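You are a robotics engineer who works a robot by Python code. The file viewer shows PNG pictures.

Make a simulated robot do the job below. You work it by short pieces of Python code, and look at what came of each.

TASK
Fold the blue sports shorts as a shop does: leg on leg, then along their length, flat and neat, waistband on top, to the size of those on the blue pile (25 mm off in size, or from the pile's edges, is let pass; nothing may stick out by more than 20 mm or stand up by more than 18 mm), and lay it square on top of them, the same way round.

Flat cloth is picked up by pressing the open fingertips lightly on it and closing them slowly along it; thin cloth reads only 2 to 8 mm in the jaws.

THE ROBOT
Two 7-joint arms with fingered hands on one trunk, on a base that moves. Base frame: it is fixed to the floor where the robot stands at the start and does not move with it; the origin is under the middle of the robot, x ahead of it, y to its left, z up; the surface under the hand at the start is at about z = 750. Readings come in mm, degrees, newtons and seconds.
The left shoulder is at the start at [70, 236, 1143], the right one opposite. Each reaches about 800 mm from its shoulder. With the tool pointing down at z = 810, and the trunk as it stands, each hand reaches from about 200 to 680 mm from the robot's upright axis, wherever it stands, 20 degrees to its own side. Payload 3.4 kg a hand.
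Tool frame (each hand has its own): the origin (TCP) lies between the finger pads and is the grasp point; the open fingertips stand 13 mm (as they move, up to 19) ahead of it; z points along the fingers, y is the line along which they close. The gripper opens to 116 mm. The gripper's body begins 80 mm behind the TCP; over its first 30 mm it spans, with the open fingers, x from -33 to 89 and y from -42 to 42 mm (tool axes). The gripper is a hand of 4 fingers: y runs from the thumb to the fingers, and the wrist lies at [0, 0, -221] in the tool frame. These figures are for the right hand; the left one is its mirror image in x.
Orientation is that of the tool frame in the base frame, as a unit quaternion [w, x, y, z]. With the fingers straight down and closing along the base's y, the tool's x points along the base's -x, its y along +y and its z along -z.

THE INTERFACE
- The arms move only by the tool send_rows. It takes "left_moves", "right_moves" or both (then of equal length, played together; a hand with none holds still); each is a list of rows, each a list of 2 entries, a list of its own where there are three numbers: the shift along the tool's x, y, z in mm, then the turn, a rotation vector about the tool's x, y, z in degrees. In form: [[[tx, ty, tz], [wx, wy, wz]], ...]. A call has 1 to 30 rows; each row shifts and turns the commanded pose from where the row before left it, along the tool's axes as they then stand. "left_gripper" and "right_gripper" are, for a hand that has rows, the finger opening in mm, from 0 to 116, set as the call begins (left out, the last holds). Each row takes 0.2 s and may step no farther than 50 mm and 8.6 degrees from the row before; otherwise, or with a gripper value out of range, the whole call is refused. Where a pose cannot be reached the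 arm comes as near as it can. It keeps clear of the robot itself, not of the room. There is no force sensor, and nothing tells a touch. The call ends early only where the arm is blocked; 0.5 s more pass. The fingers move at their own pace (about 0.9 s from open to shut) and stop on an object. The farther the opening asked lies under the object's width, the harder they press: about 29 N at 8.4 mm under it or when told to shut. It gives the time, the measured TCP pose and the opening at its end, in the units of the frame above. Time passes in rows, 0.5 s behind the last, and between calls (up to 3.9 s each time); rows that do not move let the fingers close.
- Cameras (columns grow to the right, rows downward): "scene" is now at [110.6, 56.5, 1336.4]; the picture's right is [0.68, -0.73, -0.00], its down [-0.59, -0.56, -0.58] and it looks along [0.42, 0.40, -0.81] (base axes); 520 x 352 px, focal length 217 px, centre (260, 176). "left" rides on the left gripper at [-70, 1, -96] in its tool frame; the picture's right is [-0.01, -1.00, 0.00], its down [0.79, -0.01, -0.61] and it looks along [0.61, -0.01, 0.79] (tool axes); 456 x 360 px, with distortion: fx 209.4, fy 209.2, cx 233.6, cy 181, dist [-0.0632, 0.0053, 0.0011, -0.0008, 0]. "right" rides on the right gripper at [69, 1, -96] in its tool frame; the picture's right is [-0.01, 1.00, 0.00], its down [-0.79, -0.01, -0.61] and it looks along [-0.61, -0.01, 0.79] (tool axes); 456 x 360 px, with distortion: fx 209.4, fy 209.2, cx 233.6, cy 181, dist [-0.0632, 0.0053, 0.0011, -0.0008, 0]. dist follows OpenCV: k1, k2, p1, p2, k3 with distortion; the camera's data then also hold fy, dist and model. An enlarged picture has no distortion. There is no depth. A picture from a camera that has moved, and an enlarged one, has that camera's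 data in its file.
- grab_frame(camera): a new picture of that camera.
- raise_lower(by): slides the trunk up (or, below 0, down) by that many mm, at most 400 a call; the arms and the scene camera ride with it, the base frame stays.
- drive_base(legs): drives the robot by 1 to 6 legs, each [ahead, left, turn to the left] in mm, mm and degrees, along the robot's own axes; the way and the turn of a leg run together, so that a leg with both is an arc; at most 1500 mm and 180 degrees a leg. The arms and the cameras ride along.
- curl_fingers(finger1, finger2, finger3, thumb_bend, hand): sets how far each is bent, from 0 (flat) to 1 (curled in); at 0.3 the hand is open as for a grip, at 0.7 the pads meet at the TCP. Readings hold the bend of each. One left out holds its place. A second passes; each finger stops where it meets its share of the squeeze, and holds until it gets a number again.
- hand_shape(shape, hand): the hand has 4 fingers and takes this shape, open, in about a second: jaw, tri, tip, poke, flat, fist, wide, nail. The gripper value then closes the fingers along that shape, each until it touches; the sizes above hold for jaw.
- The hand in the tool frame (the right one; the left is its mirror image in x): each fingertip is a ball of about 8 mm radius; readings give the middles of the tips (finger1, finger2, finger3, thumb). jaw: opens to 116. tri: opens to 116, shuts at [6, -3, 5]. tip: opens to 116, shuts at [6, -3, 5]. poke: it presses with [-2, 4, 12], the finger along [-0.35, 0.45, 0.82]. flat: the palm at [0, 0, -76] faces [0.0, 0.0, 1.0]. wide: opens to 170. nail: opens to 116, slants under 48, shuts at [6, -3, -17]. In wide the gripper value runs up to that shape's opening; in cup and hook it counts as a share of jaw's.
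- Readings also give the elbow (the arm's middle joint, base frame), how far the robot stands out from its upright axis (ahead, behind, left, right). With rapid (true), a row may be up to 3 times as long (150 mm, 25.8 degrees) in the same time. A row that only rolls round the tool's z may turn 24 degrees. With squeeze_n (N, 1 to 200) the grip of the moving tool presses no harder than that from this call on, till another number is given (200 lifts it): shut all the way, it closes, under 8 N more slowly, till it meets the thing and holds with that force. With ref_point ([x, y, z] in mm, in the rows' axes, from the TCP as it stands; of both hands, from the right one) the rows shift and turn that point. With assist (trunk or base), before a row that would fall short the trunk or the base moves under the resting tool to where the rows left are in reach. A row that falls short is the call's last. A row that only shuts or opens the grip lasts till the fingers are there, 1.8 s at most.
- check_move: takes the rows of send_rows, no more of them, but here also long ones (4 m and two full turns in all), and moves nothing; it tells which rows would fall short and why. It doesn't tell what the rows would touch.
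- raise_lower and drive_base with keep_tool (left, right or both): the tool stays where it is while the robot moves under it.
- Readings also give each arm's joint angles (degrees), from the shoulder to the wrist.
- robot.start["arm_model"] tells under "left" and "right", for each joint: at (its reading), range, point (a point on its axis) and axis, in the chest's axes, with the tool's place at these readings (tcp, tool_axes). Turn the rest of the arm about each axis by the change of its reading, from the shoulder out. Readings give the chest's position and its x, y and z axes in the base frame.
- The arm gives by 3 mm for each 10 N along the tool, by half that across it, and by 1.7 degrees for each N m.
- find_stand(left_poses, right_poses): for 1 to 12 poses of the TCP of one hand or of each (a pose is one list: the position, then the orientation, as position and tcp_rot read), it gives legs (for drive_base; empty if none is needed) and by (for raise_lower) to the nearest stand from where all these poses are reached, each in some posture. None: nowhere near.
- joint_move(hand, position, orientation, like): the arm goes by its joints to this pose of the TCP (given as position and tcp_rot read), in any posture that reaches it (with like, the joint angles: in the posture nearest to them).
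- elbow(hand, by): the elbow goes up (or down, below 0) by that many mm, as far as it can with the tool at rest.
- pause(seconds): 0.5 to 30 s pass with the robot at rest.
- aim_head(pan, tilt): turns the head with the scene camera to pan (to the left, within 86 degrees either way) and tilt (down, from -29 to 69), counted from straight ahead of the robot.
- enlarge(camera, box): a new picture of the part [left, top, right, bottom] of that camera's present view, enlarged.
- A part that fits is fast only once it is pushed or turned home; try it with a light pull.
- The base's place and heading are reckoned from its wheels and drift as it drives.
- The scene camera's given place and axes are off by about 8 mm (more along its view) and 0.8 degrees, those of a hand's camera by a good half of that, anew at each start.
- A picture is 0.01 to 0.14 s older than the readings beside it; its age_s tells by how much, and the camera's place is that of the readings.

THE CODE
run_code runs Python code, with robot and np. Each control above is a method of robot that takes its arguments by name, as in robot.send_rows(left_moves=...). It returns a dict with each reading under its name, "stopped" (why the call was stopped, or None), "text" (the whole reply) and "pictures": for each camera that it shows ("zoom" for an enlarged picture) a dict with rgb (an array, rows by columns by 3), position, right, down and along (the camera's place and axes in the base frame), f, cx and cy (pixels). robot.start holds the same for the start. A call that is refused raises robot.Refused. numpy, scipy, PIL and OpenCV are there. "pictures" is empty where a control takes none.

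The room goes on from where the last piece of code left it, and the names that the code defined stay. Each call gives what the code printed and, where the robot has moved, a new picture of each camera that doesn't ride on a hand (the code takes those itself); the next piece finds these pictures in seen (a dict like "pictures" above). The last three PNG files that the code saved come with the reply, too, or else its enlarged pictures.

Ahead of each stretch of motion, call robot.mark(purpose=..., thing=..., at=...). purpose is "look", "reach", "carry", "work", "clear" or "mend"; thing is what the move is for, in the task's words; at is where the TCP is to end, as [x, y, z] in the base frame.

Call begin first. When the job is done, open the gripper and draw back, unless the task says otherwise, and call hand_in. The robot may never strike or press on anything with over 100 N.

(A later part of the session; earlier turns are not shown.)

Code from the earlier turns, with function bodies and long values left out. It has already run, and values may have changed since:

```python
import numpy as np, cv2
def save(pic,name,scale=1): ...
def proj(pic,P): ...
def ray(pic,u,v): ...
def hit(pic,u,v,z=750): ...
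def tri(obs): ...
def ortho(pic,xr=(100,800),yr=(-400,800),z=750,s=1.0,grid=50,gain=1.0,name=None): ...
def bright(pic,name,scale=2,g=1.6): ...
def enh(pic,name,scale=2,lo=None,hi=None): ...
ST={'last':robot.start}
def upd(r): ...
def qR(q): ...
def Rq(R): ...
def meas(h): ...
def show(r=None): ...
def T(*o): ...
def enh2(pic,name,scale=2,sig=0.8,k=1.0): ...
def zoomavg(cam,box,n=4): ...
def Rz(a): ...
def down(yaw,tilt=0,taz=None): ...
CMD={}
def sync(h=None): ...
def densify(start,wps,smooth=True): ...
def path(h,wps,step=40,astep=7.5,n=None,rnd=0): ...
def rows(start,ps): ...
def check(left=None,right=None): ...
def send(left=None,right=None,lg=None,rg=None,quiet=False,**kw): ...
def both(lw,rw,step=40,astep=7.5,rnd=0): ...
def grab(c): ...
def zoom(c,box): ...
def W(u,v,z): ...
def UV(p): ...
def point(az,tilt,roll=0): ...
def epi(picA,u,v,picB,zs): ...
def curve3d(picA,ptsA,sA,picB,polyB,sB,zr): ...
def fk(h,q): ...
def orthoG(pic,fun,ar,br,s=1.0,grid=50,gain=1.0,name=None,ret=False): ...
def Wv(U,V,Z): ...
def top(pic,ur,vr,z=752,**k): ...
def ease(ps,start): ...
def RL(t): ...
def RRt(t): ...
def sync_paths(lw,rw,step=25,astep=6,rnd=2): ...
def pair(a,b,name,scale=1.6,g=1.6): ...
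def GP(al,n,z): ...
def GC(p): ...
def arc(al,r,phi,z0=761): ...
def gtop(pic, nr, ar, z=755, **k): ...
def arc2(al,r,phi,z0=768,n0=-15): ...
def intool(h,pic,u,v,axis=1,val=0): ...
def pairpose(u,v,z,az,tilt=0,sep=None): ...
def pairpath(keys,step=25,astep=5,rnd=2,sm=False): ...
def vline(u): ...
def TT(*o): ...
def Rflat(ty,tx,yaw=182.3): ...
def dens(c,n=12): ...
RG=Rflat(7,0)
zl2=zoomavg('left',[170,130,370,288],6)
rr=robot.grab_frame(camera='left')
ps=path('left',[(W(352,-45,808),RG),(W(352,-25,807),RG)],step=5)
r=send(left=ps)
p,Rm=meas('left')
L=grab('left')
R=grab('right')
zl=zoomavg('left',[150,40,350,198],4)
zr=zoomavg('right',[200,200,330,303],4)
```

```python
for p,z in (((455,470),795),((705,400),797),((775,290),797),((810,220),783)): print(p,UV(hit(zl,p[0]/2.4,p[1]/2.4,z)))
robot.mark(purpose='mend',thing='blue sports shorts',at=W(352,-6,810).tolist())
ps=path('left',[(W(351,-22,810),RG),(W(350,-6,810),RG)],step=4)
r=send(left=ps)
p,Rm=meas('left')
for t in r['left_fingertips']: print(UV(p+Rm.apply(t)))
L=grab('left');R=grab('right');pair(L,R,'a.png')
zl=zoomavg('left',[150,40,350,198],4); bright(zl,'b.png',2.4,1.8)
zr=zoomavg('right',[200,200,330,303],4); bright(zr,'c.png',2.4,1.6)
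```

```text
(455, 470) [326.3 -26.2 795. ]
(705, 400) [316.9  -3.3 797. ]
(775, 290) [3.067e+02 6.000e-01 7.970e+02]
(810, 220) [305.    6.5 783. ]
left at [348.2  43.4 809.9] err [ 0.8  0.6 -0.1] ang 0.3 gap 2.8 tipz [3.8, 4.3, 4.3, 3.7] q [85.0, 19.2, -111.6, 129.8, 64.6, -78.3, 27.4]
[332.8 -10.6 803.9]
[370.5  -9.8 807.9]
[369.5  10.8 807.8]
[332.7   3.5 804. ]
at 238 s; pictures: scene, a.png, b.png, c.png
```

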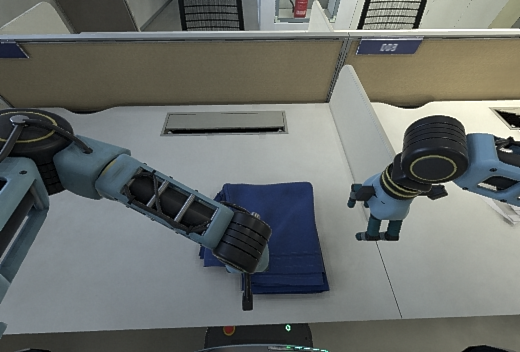

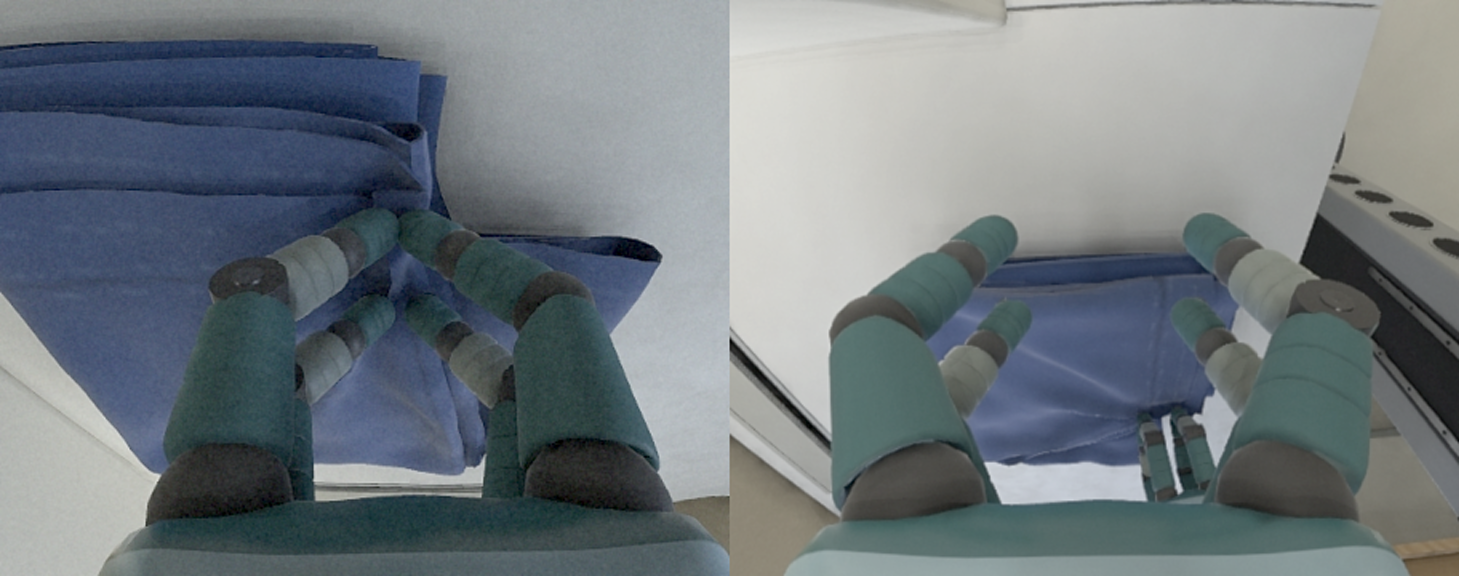

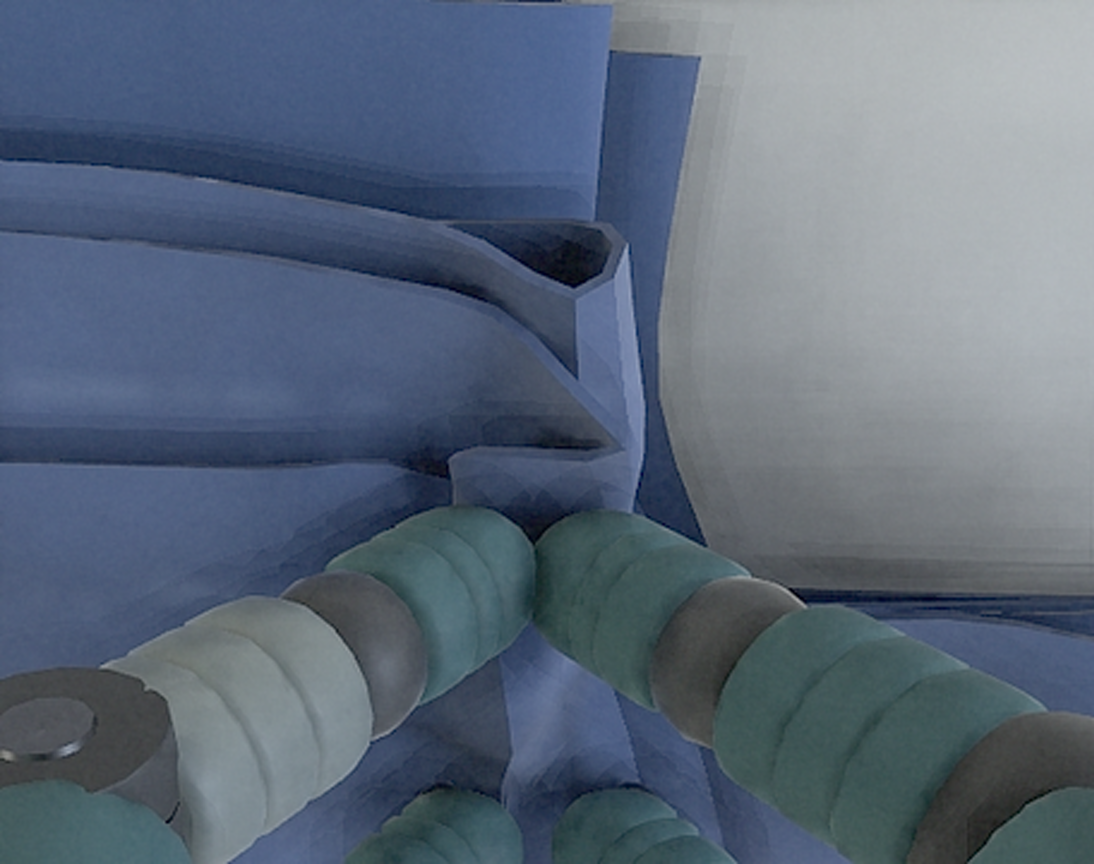

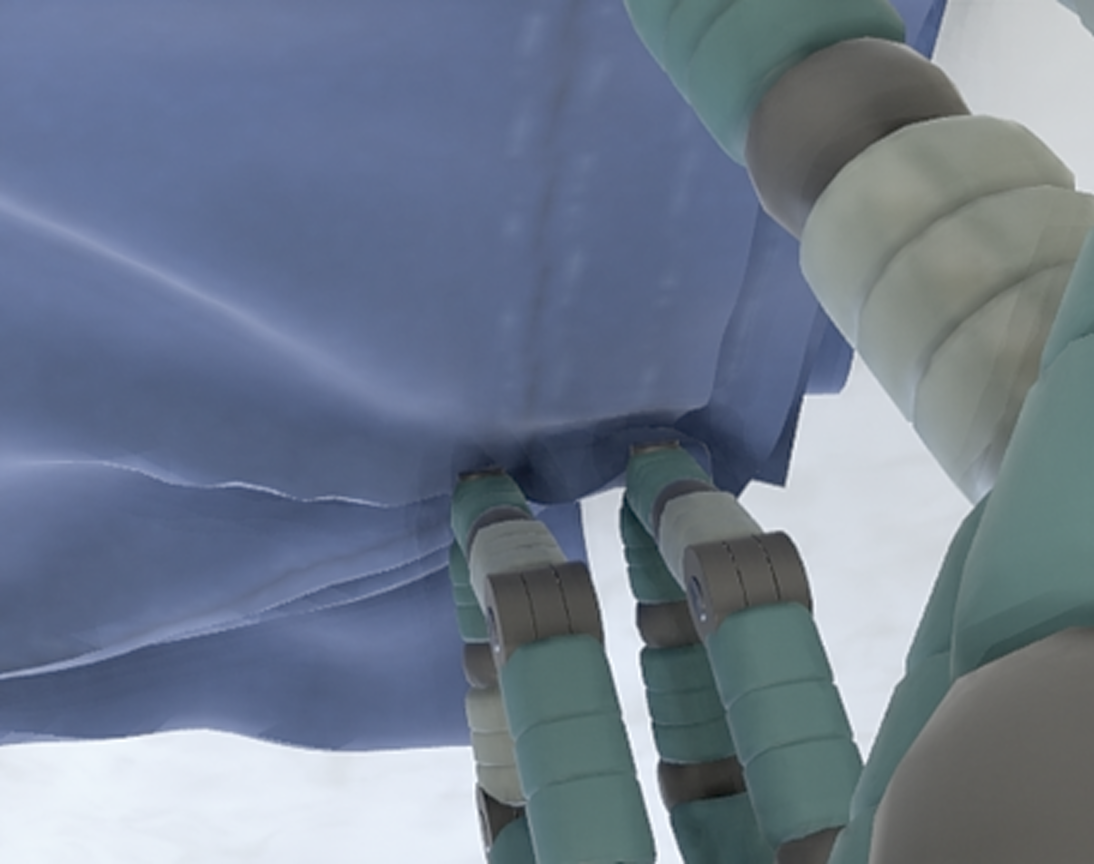

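```python
robot.mark(purpose='work',thing='blue sports shorts',at=W(349,5,808).tolist())
ps=path('left',[(W(349,5,808),RG)],step=4)
r=send(left=ps)
p,Rm=meas('left')
for t in r['left_fingertips']: print(UV(p+Rm.apply(t)))
L=grab('left');R=grab('right');pair(L,R,'a.png')
zl=zoomavg('left',[130,40,330,198],4); bright(zl,'b.png',2.4,1.8)
zr=zoomavg('right',[200,200,330,303],4); bright(zr,'c.png',2.4,1.6)
```

```text
left at [345.7  54.  807.4] err [ 0.8  0.5 -0.6] ang 0.3 gap 2.8 tipz [3.8, 4.3, 4.3, 3.7] q [85.2, 21.4, -112.7, 131.5, 63.3, -77.8, 27.2]
[3.318e+02 2.000e-01 8.014e+02]
[369.5   1.  805.4]
[368.5  21.7 805.3]
[331.7  14.3 801.5]
at 239 s; pictures: scene, a.png, b.png, c.png
```

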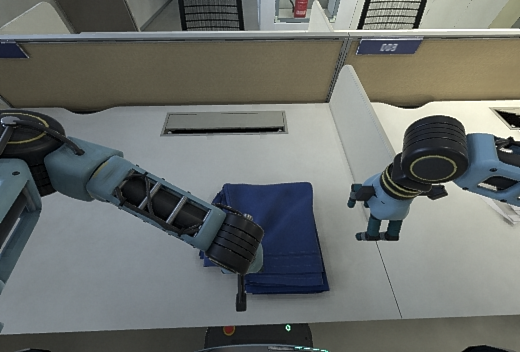

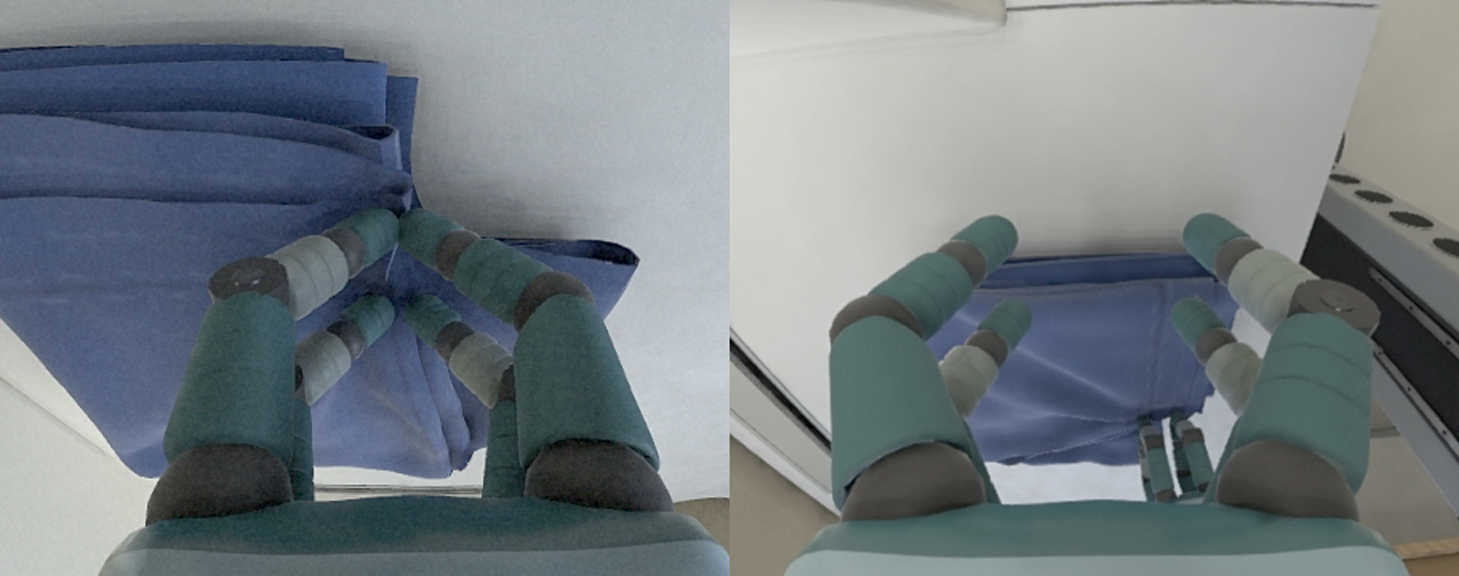

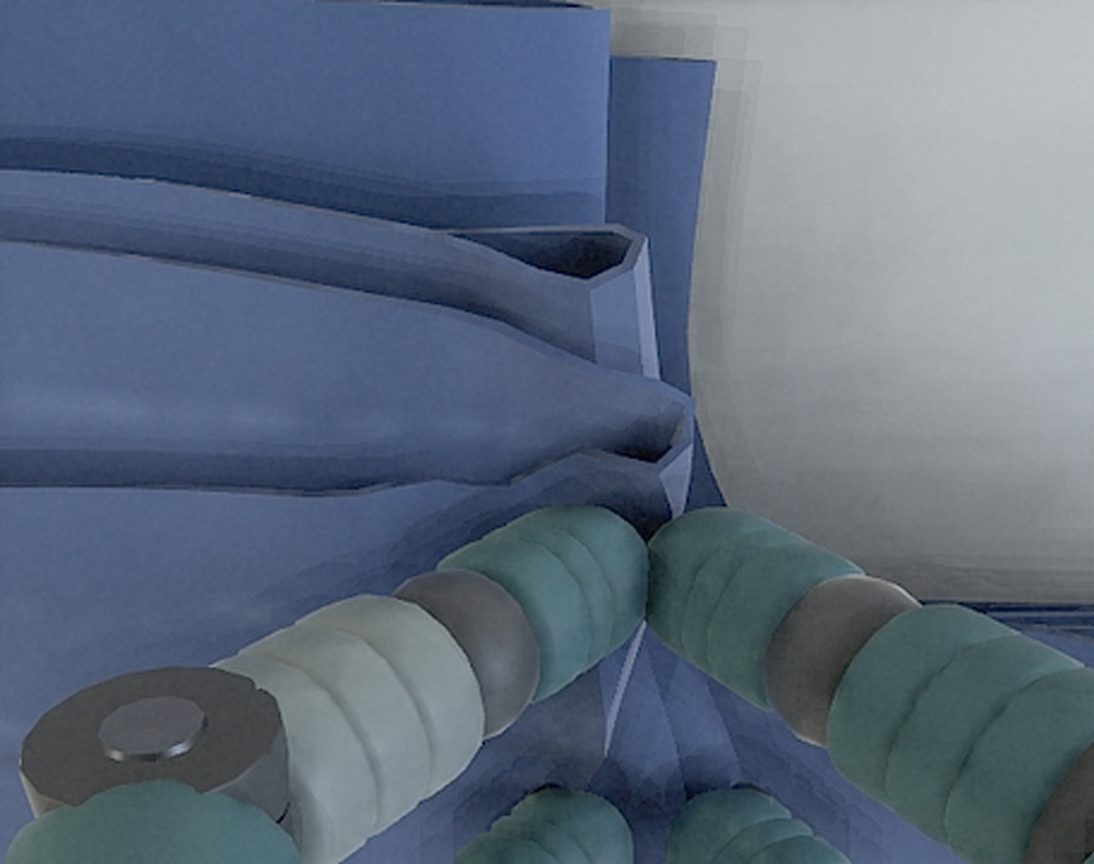

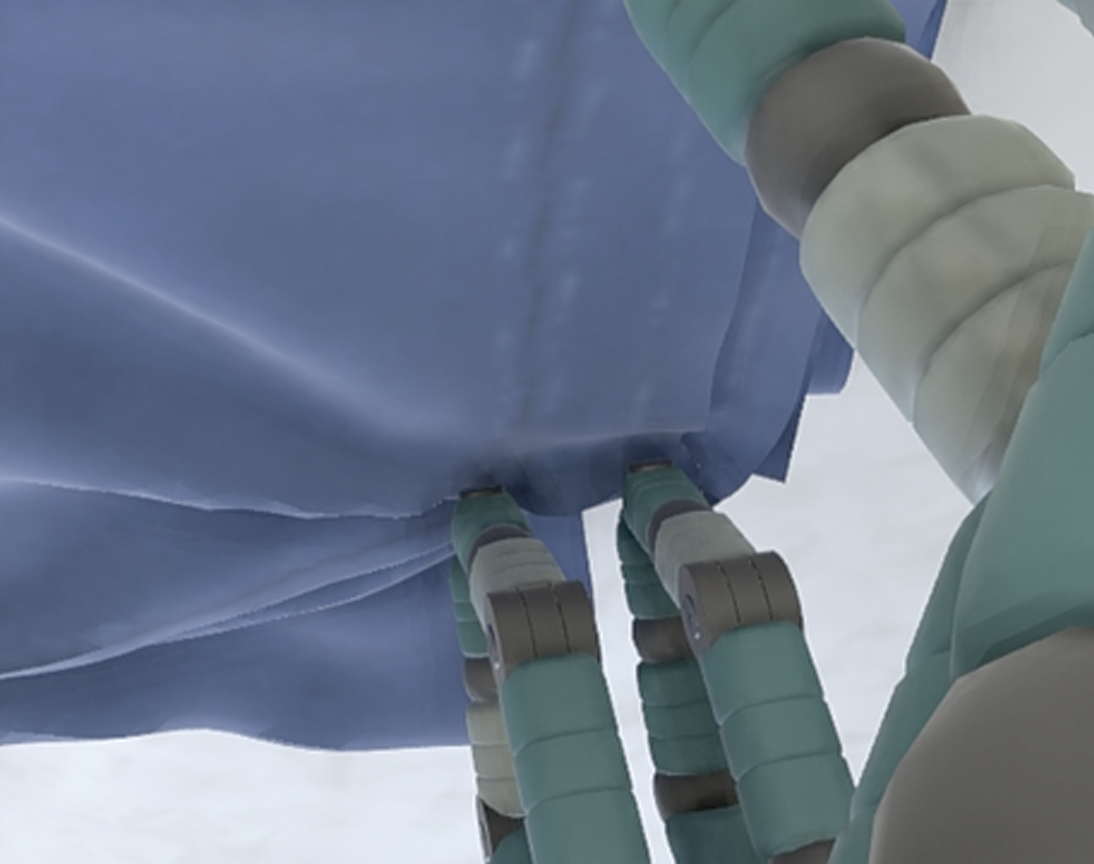

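```python
robot.mark(purpose='work',thing='blue sports shorts',at=W(349,5,802).tolist())
ps=path('left',[(W(349,5,802),RG)],step=3)
r=send(left=ps+[ps[-1]]*3)
zl=zoomavg('left',[130,40,330,198],3); bright(zl,'a.png',2.4,1.8)
robot.mark(purpose='clear',thing='blue sports shorts',at=W(349,5,865).tolist())
ps=path('left',[(W(349,5,815),RG)],step=5)
CM=CMD['left']; CMD['left']=ps[-1]; ps+=path('left',[(W(349,5,865),RG)],step=17); CMD['left']=CM
r=send(left=ps)
zl=zoomavg('left',[130,60,330,218],4); bright(zl,'b.png',2.4,1.8)
zr=zoomavg('right',[200,200,330,303],4); bright(zr,'c.png',2.4,1.6)
```

```text
left at [345.6  53.7 803.3] err [0.7 0.2 1.3] ang 0.3 gap 3.1 tipz [4.4, 4.3, 5.3, 3.7] q [84.7, 21.3, -113.2, 131.1, 62.6, -77.5, 27.2]
left at [345.1  54.9 864. ] err [ 0.2  1.4 -1. ] ang 0.2 gap 5.9 tipz [4.2, 4.2, 3.7, 5.0] q [91.5, 23.3, -105.1, 136.0, 73.9, -81.7, 26.5]
at 242 s; pictures: scene, a.png, b.png, c.png
```

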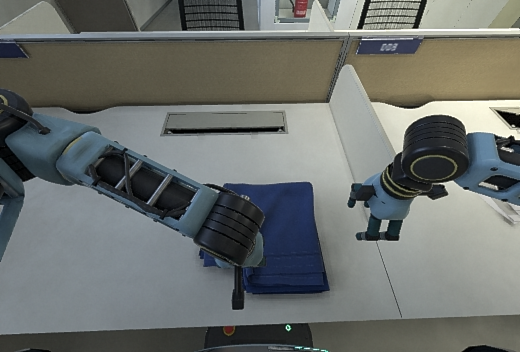

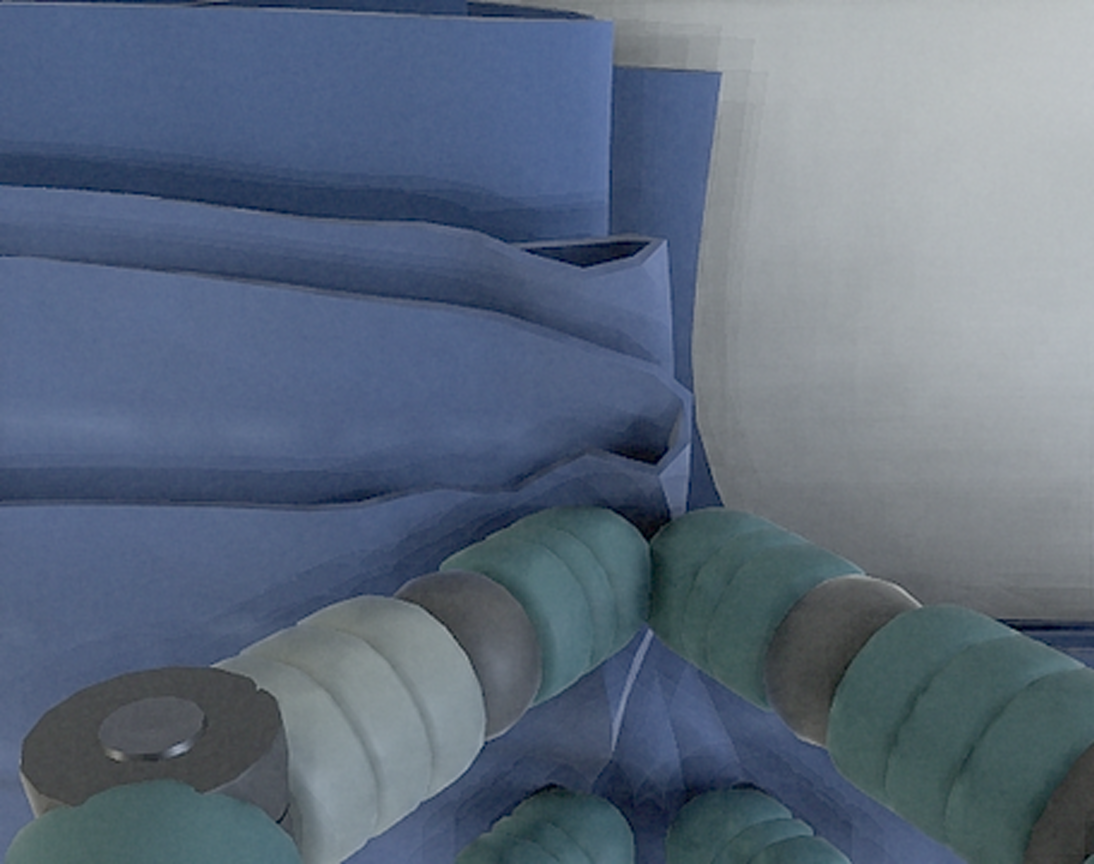

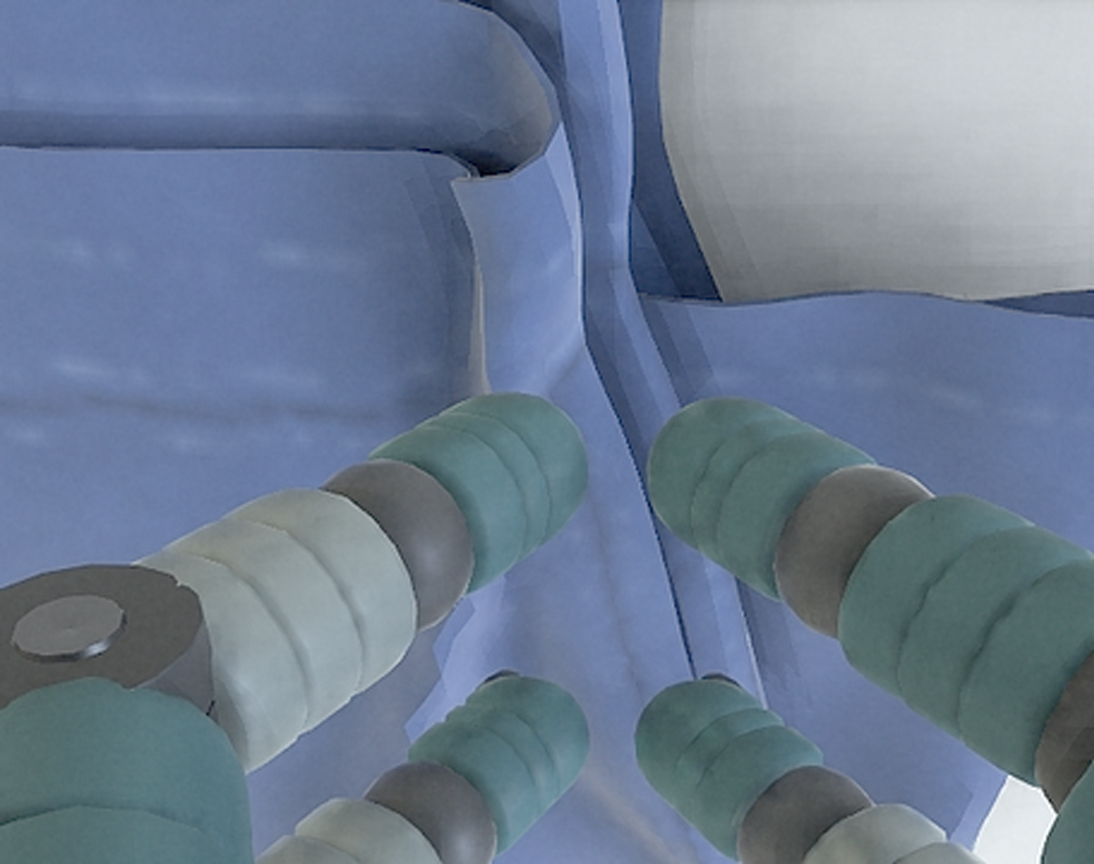

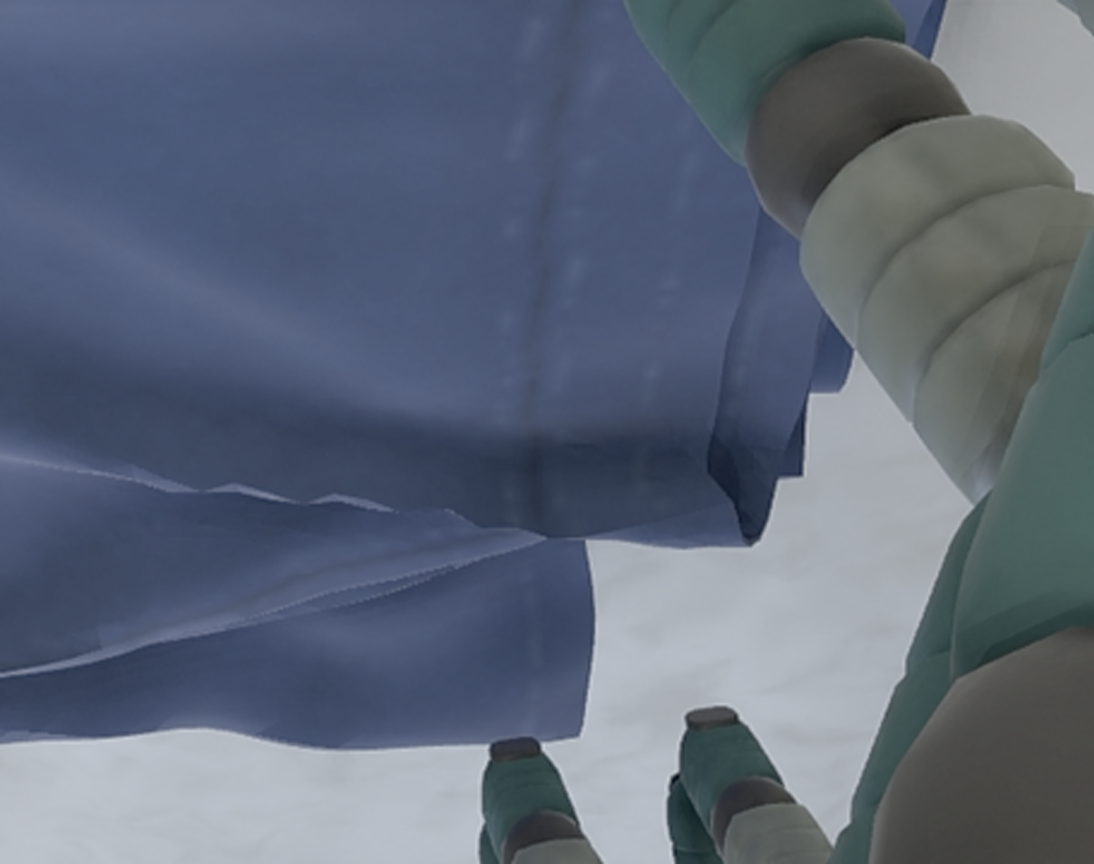

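```python
def epi(zl,rimL,zr,rimR,thr=4):
    D=dens(np.array(rimR,float))
    for p in rimL:
        es=[]
        for q in D:
            P,e=tri([(zl,p[0]/2.4,p[1]/2.4),(zr,q[0]/2.4,q[1]/2.4)]); es.append((e[0],q,P))
        ee=np.array([x[0] for x in es])
        idx=[i for i in range(len(ee)) if (i==0 or ee[i]<=ee[i-1]) and (i==len(ee)-1 or ee[i]<=ee[i+1]) and ee[i]<thr]
        print(p,[(np.round(es[i][1]).tolist(),UV(es[i][2]).tolist(),round(float(es[i][0]),1)) for i in idx])
rimR=[(760,205),(745,290),(728,350),(718,410),(708,465),(725,492),(738,510),(743,535),(752,543),(765,530),(775,480),(790,440),(805,390),(815,330)]
rimL=[(0,147),(200,150),(400,150),(450,155),(478,175),(452,182),(510,175),(545,152),(557,120),(545,75),(515,30),(480,8)]
epi(zl,rimL,zr,rimR)
print(TT((zl,452,182,2.4),(zr,738,510,2.4)),TT((zl,545,152,2.4),(zr,752,543,2.4)),TT((zl,510,175,2.4),(zr,745,540,2.4)))
L=grab('left');R=grab('right');pair(L,R,'a.png')
z4=zoomavg('left',[180,50,270,121],6); bright(z4,'b.png',2.4,1.8)
z5=zoomavg('right',[255,235,315,282],6); bright(z5,'c.png',2.4,2.2)
```

```text
(0, 147) [([755.0, 233.0], [326.9, -73.2, 793.8], 0.1), ([812.0, 350.0], [319.5, -63.9, 813.2], 0.1)]
(200, 150) [([736.0, 320.0], [326.0, -46.1, 793.1], 0.0), ([792.0, 432.0], [318.7, -39.6, 813.8], 0.1)]
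(400, 150) [([720.0, 400.0], [325.0, -18.6, 792.4], 0.1), ([738.0, 510.0], [321.5, -14.4, 812.9], 3.9), ([772.0, 492.0], [318.1, -15.9, 812.0], 0.1)]
(450, 155) [([716.0, 424.0], [325.0, -11.6, 793.4], 0.1), ([738.0, 510.0], [321.3, -9.1, 810.3], 2.6), ([768.0, 513.0], [318.1, -9.8, 812.8], 0.1)]
(478, 175) [([710.0, 451.0], [326.1, -7.5, 797.1], 0.2), ([738.0, 510.0], [322.2, -6.3, 809.5], 0.9), ([762.0, 533.0], [319.4, -6.3, 815.1], 0.0)]
(452, 182) [([711.0, 447.0], [326.7, -10.9, 798.3], 0.1), ([738.0, 510.0], [322.9, -9.4, 811.2], 1.1), ([764.0, 531.0], [319.8, -9.3, 816.4], 0.0)]
(510, 175) [([709.0, 460.0], [325.9, -3.2, 796.7], 0.0), ([738.0, 510.0], [321.9, -2.7, 807.7], 0.1), ([756.0, 539.0], [319.6, -2.5, 814.0], 0.0)]
(545, 152) [([710.0, 456.0], [324.2, 1.5, 792.6], 0.0), ([738.0, 510.0], [320.3, 1.8, 804.8], 0.5), ([760.0, 535.0], [317.6, 1.6, 811.0], 0.1)]
(557, 120) [([714.0, 433.0], [321.8, 2.9, 786.1], 0.1), ([738.0, 510.0], [318.3, 3.7, 802.9], 1.9), ([767.0, 522.0], [315.1, 2.9, 807.1], 0.1)]
(545, 75) [([720.0, 395.0], [318.7, 1.0, 777.7], 0.1), ([773.0, 488.0], [312.2, 1.3, 800.4], 0.1)]
(515, 30) [([729.0, 345.0], [315.5, -3.8, 768.1], 0.1), ([786.0, 450.0], [308.8, -2.9, 794.1], 0.0)]
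(480, 8) [([738.0, 315.0], [313.7, -9.3, 764.2], 0.1), ([794.0, 428.0], [307.3, -7.4, 791.6], 0.1)]
(array([322.8,  -9.3, 811.2]), array([1.1, 1.1])) (array([318.4,   2. , 811.8]), array([1., 1.])) (array([320.8,  -2.1, 813.5]), array([1.1, 1.1]))
at 242 s; pictures: a.png, b.png, c.png
```

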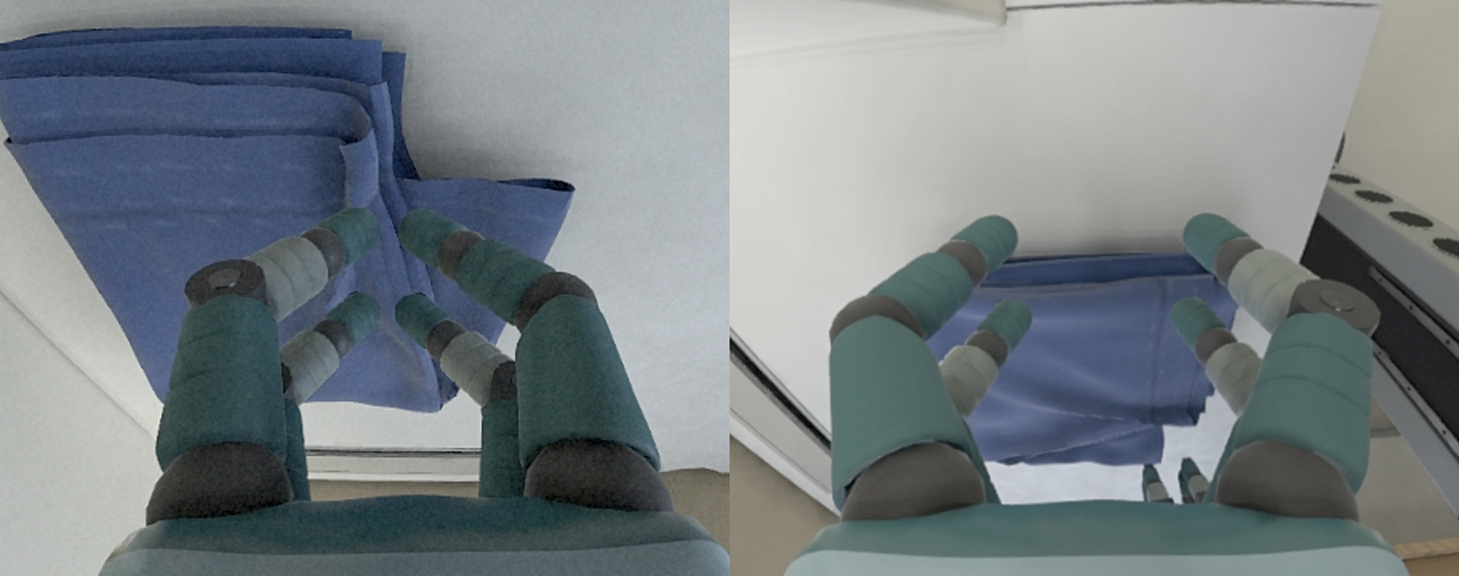

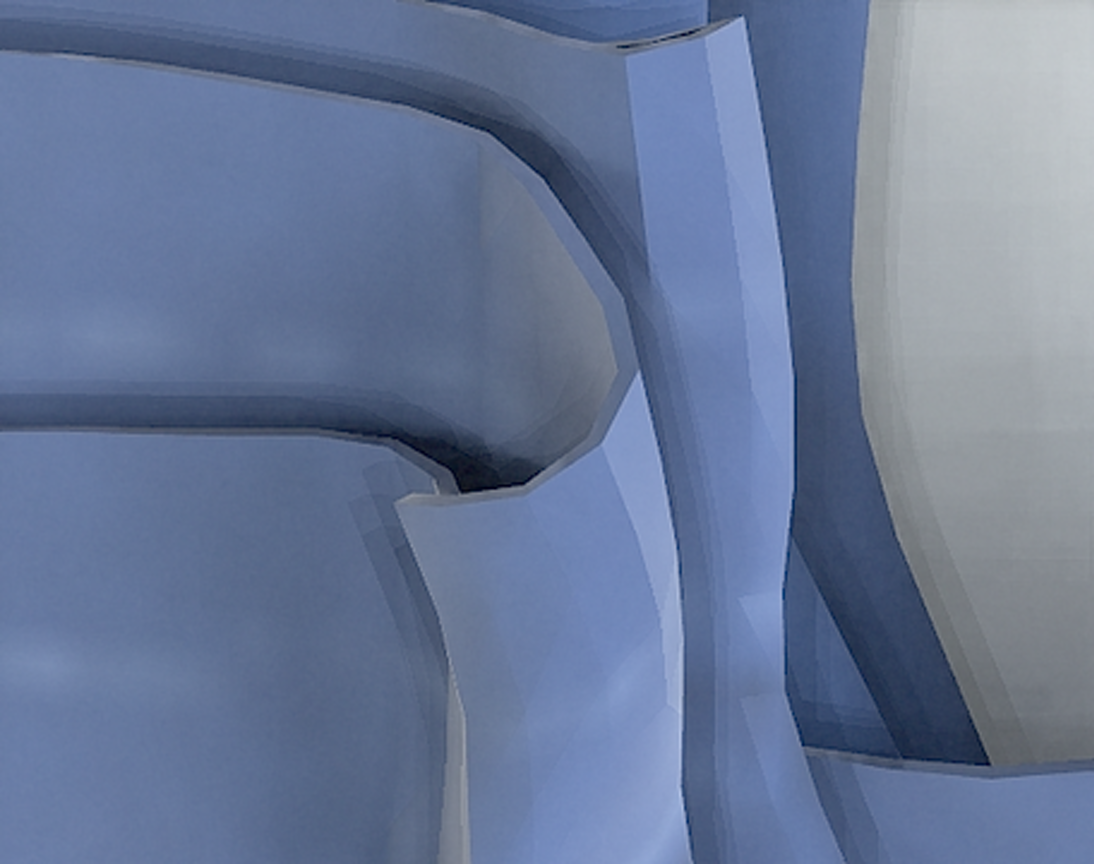

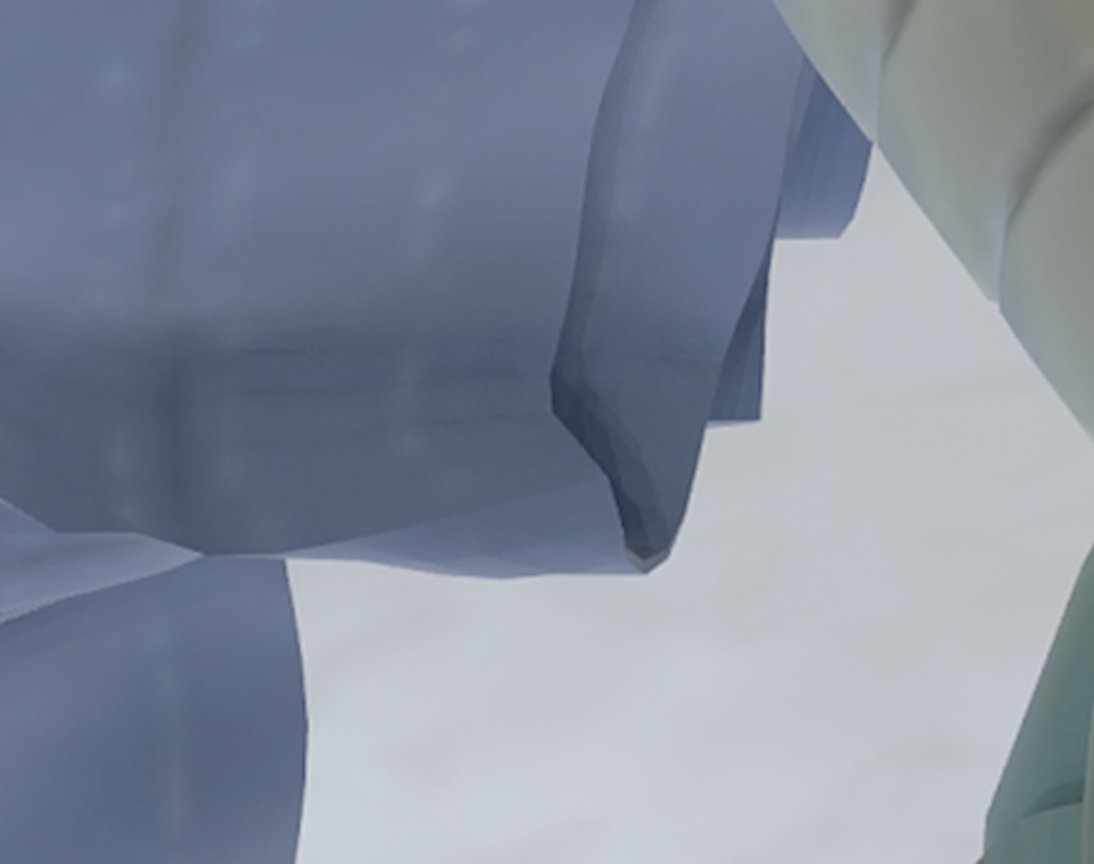

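```python
z6=zoomavg('left',[170,10,290,105],6); bright(z6,'a.png',2.4,1.8)
z7=zoomavg('right',[270,190,330,237],6); bright(z7,'b.png',2.4,2.0)
z8=zoomavg('left',[140,150,300,276],6); bright(z8,'c.png',2.4,1.8)
```

```text
at 242 s; pictures: a.png, b.png, c.png
```

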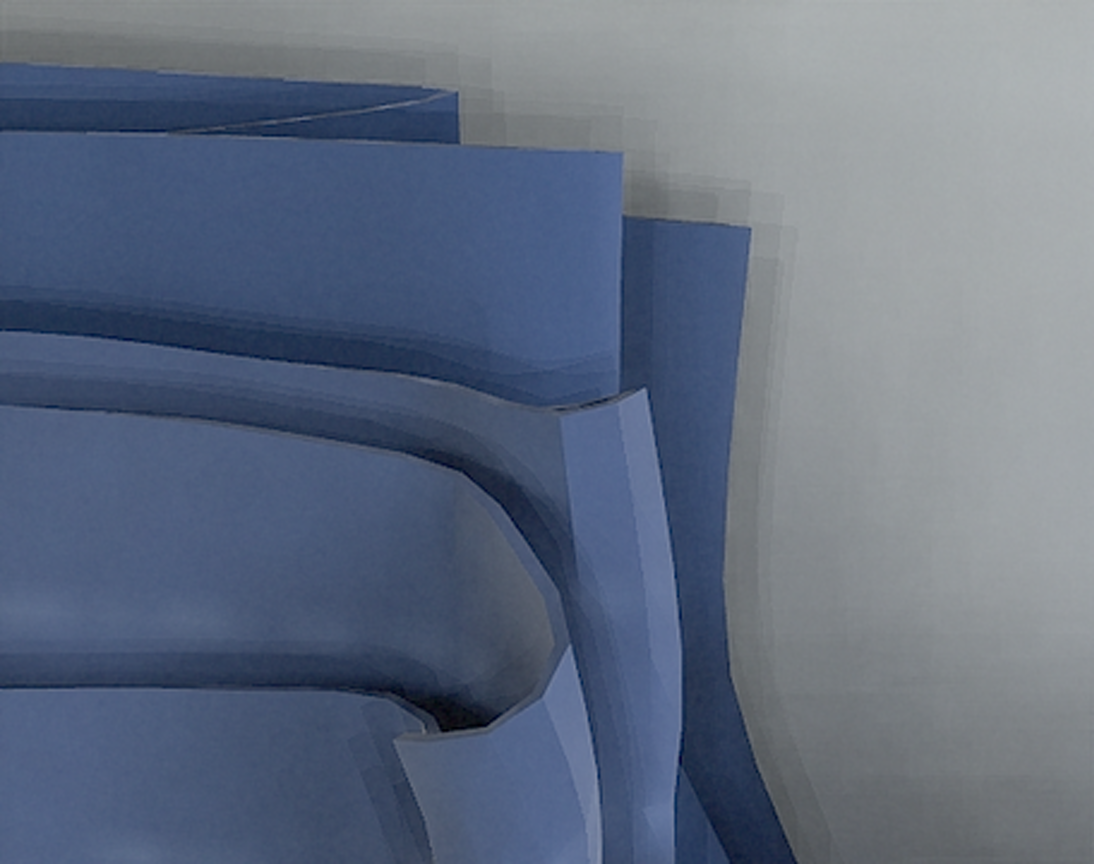

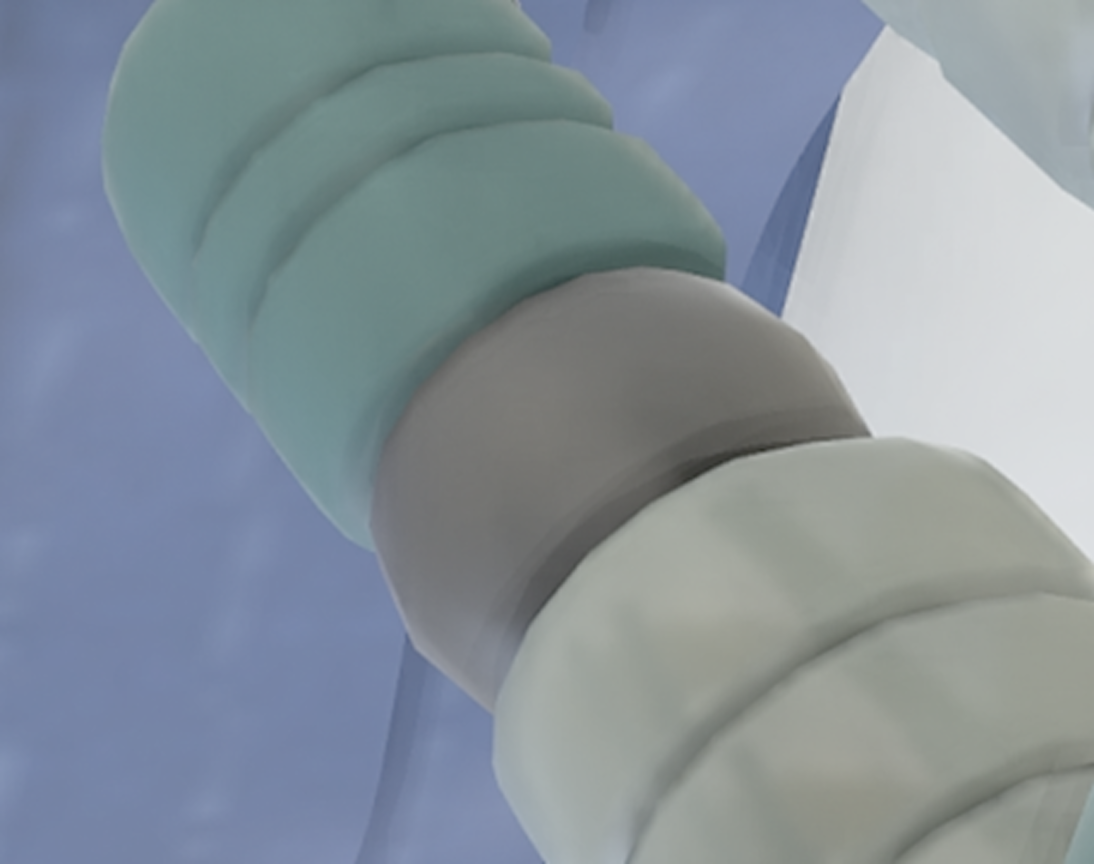

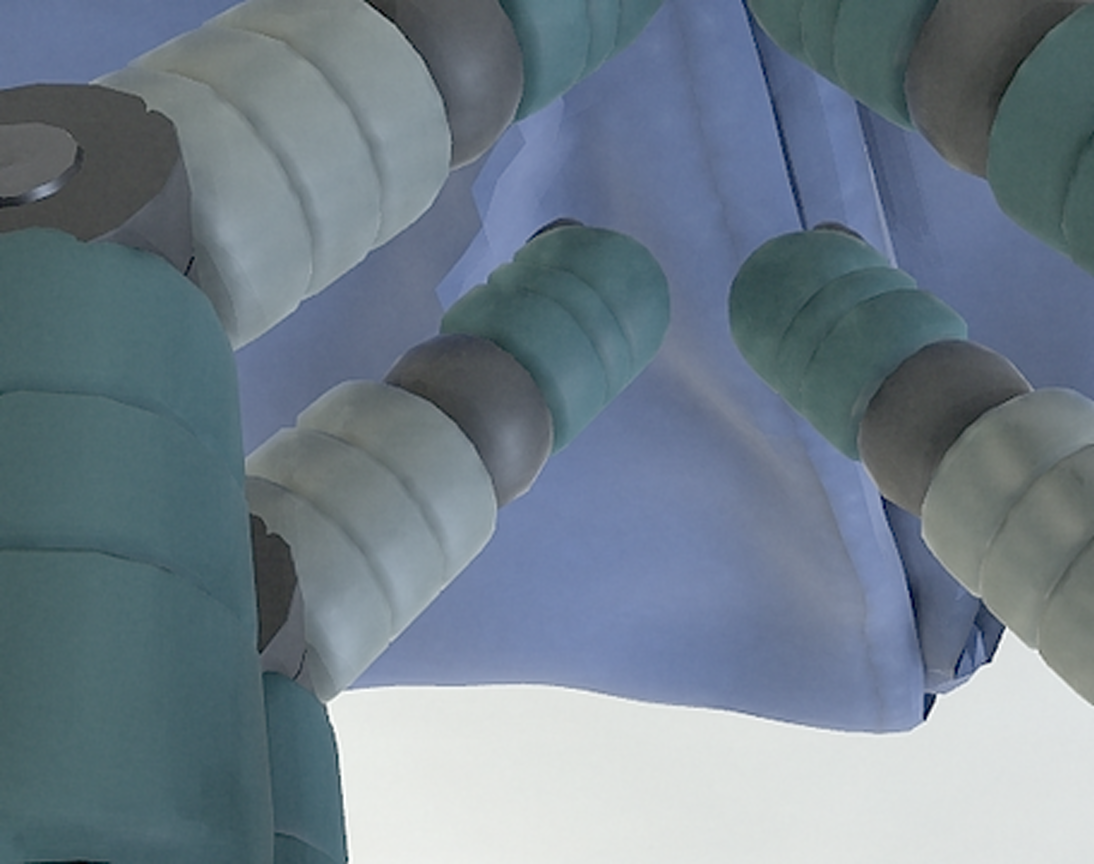

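```python
print('pile corner',TT((z6,623,152,2.4),(z5,840,236,2.4)))
print('lower leg corner',TT((z6,643,388,2.4),(z5,760,420,2.4)))
print('tip',TT((z6,394,740,2.4),(z5,608,478,2.4)),TT((z6,394,740,2.4),(z5,628,555,2.4)))
print('ridge')
epi(z8,[(435,290),(483,228),(470,192),(525,140),(520,120)],zr,[(0,455),(130,467),(190,490),(235,485),(305,502),(330,496),(390,511),(450,510),(478,527),(540,537)])
# pile corner from several left-camera heights is not available; scene check
S=grab('scene'); zs=zoomavg('scene',[190,170,340,305],6); bright(zs,'a.png',2.4,2.0)
```

```text
pile corner (array([289.2,   6.6, 772.8]), array([0.9, 0.9]))
lower leg corner (array([301.8,   8.9, 792.4]), array([1., 1.]))
tip (array([323.5,  -9.7, 809.7]), array([1.2, 1.2])) (array([322. ,  -8.7, 816.3]), array([2.2, 2.2]))
ridge
(435, 290) [([270.0, 494.0], [418.5, -20.6, 814.6], 0.1)]
(483, 228) [([320.0, 498.0], [408.6, -13.7, 811.5], 0.1)]
(470, 192) [([365.0, 505.0], [399.6, -15.0, 813.7], 0.0)]
(525, 140) [([400.0, 511.0], [392.3, -7.8, 810.8], 0.1)]
(520, 120) [([415.0, 511.0], [389.1, -8.3, 810.8], 0.2)]
at 242 s; pictures: a.png
```

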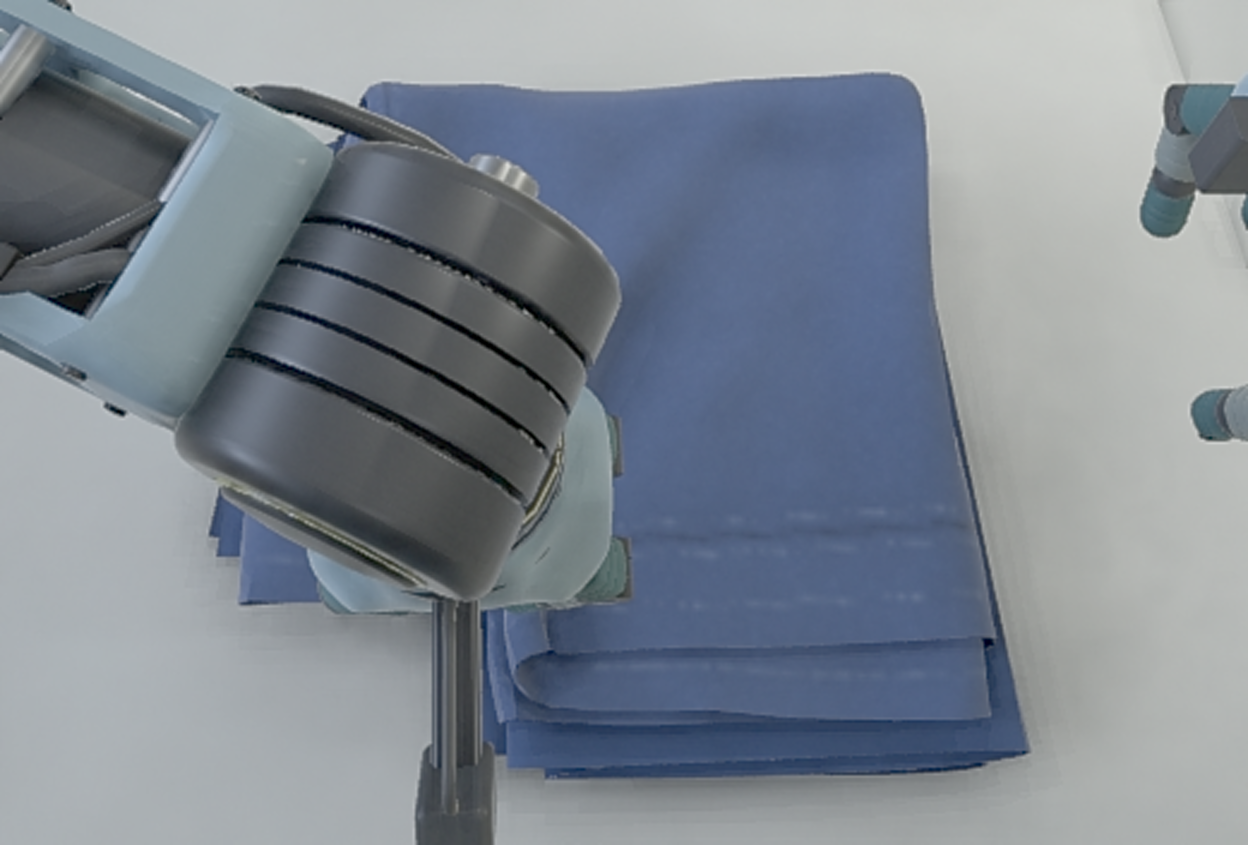

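```python
RH=Rflat(9,-8)
def tcp_for(R,tip,tool=(-18.5,-15.5,6)):   # TCP that puts the near outer fingertip's middle at desk point tip
    return W(*tip)-R.apply(tool)
for t in [(-18.5,-15.5,6),(18.5,-15.5,6),(-18.5,15.5,6),(18.5,15.5,6)]: print(UV(tcp_for(RH,(330,0,800))+RH.apply(t)))
wps=[(tcp_for(RH,(330,-30,835)),RH),(tcp_for(RH,(330,-34,812)),RH),(tcp_for(RH,(330,-28,804.5)),RH)]
ps=path('left',wps,step=14,astep=4,rnd=1)
CM=CMD['left']; CMD['left']=ps[-1]; ps+=path('left',[(tcp_for(RH,(330,3,803.5)),RH)],step=5); CMD['left']=CM
print(len(ps)); check(left=ps)
```

```text
[330.  -0. 800.]
[366.5   1.5 805.6]
[330.6 -30.7 804.5]
[367.1 -29.2 810. ]
14
every row is in reach
left fingertips at the last pose, as now bent (base frame): [[330.0, 24.0, 809.0], [367.0, 31.0, 813.0], [364.0, 52.0, 811.0], [328.0, 45.0, 805.0]]
at 242 s; pictures: scene
```

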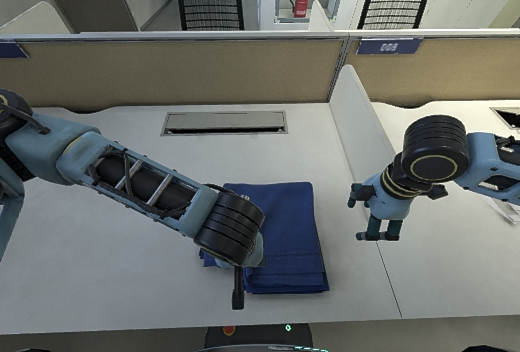

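```python
robot.mark(purpose='work',thing='blue sports shorts',at=ps[-1][0].tolist())
r=send(left=ps,lg=15)
def tips(h='left'):
    p,Rm=meas(h)
    for t in ST['last'][h+'_fingertips']: print(UV(p+Rm.apply(t)))
tips()
L=grab('left');R=grab('right');pair(L,R,'a.png')
zl=zoomavg('left',[170,50,330,176],4); bright(zl,'b.png',2.4,1.8)
zr=zoomavg('right',[200,200,330,303],4); bright(zr,'c.png',2.4,1.8)
```

```text
left at [346.2  38.3 813.9] err [ 0.5  0.6 -0.5] ang 0.2 gap 15.2 tipz [3.5, 5.1, 4.3, 3.0] q [84.8, 24.8, -112.9, 135.6, 56.1, -72.9, 29.1]
[329.9 -26.7 809.8]
[368.7 -25.9 814.2]
[367.9   5.1 810.4]
[330.2   3.8 805.9]
at 245 s; pictures: scene, a.png, b.png, c.png
```

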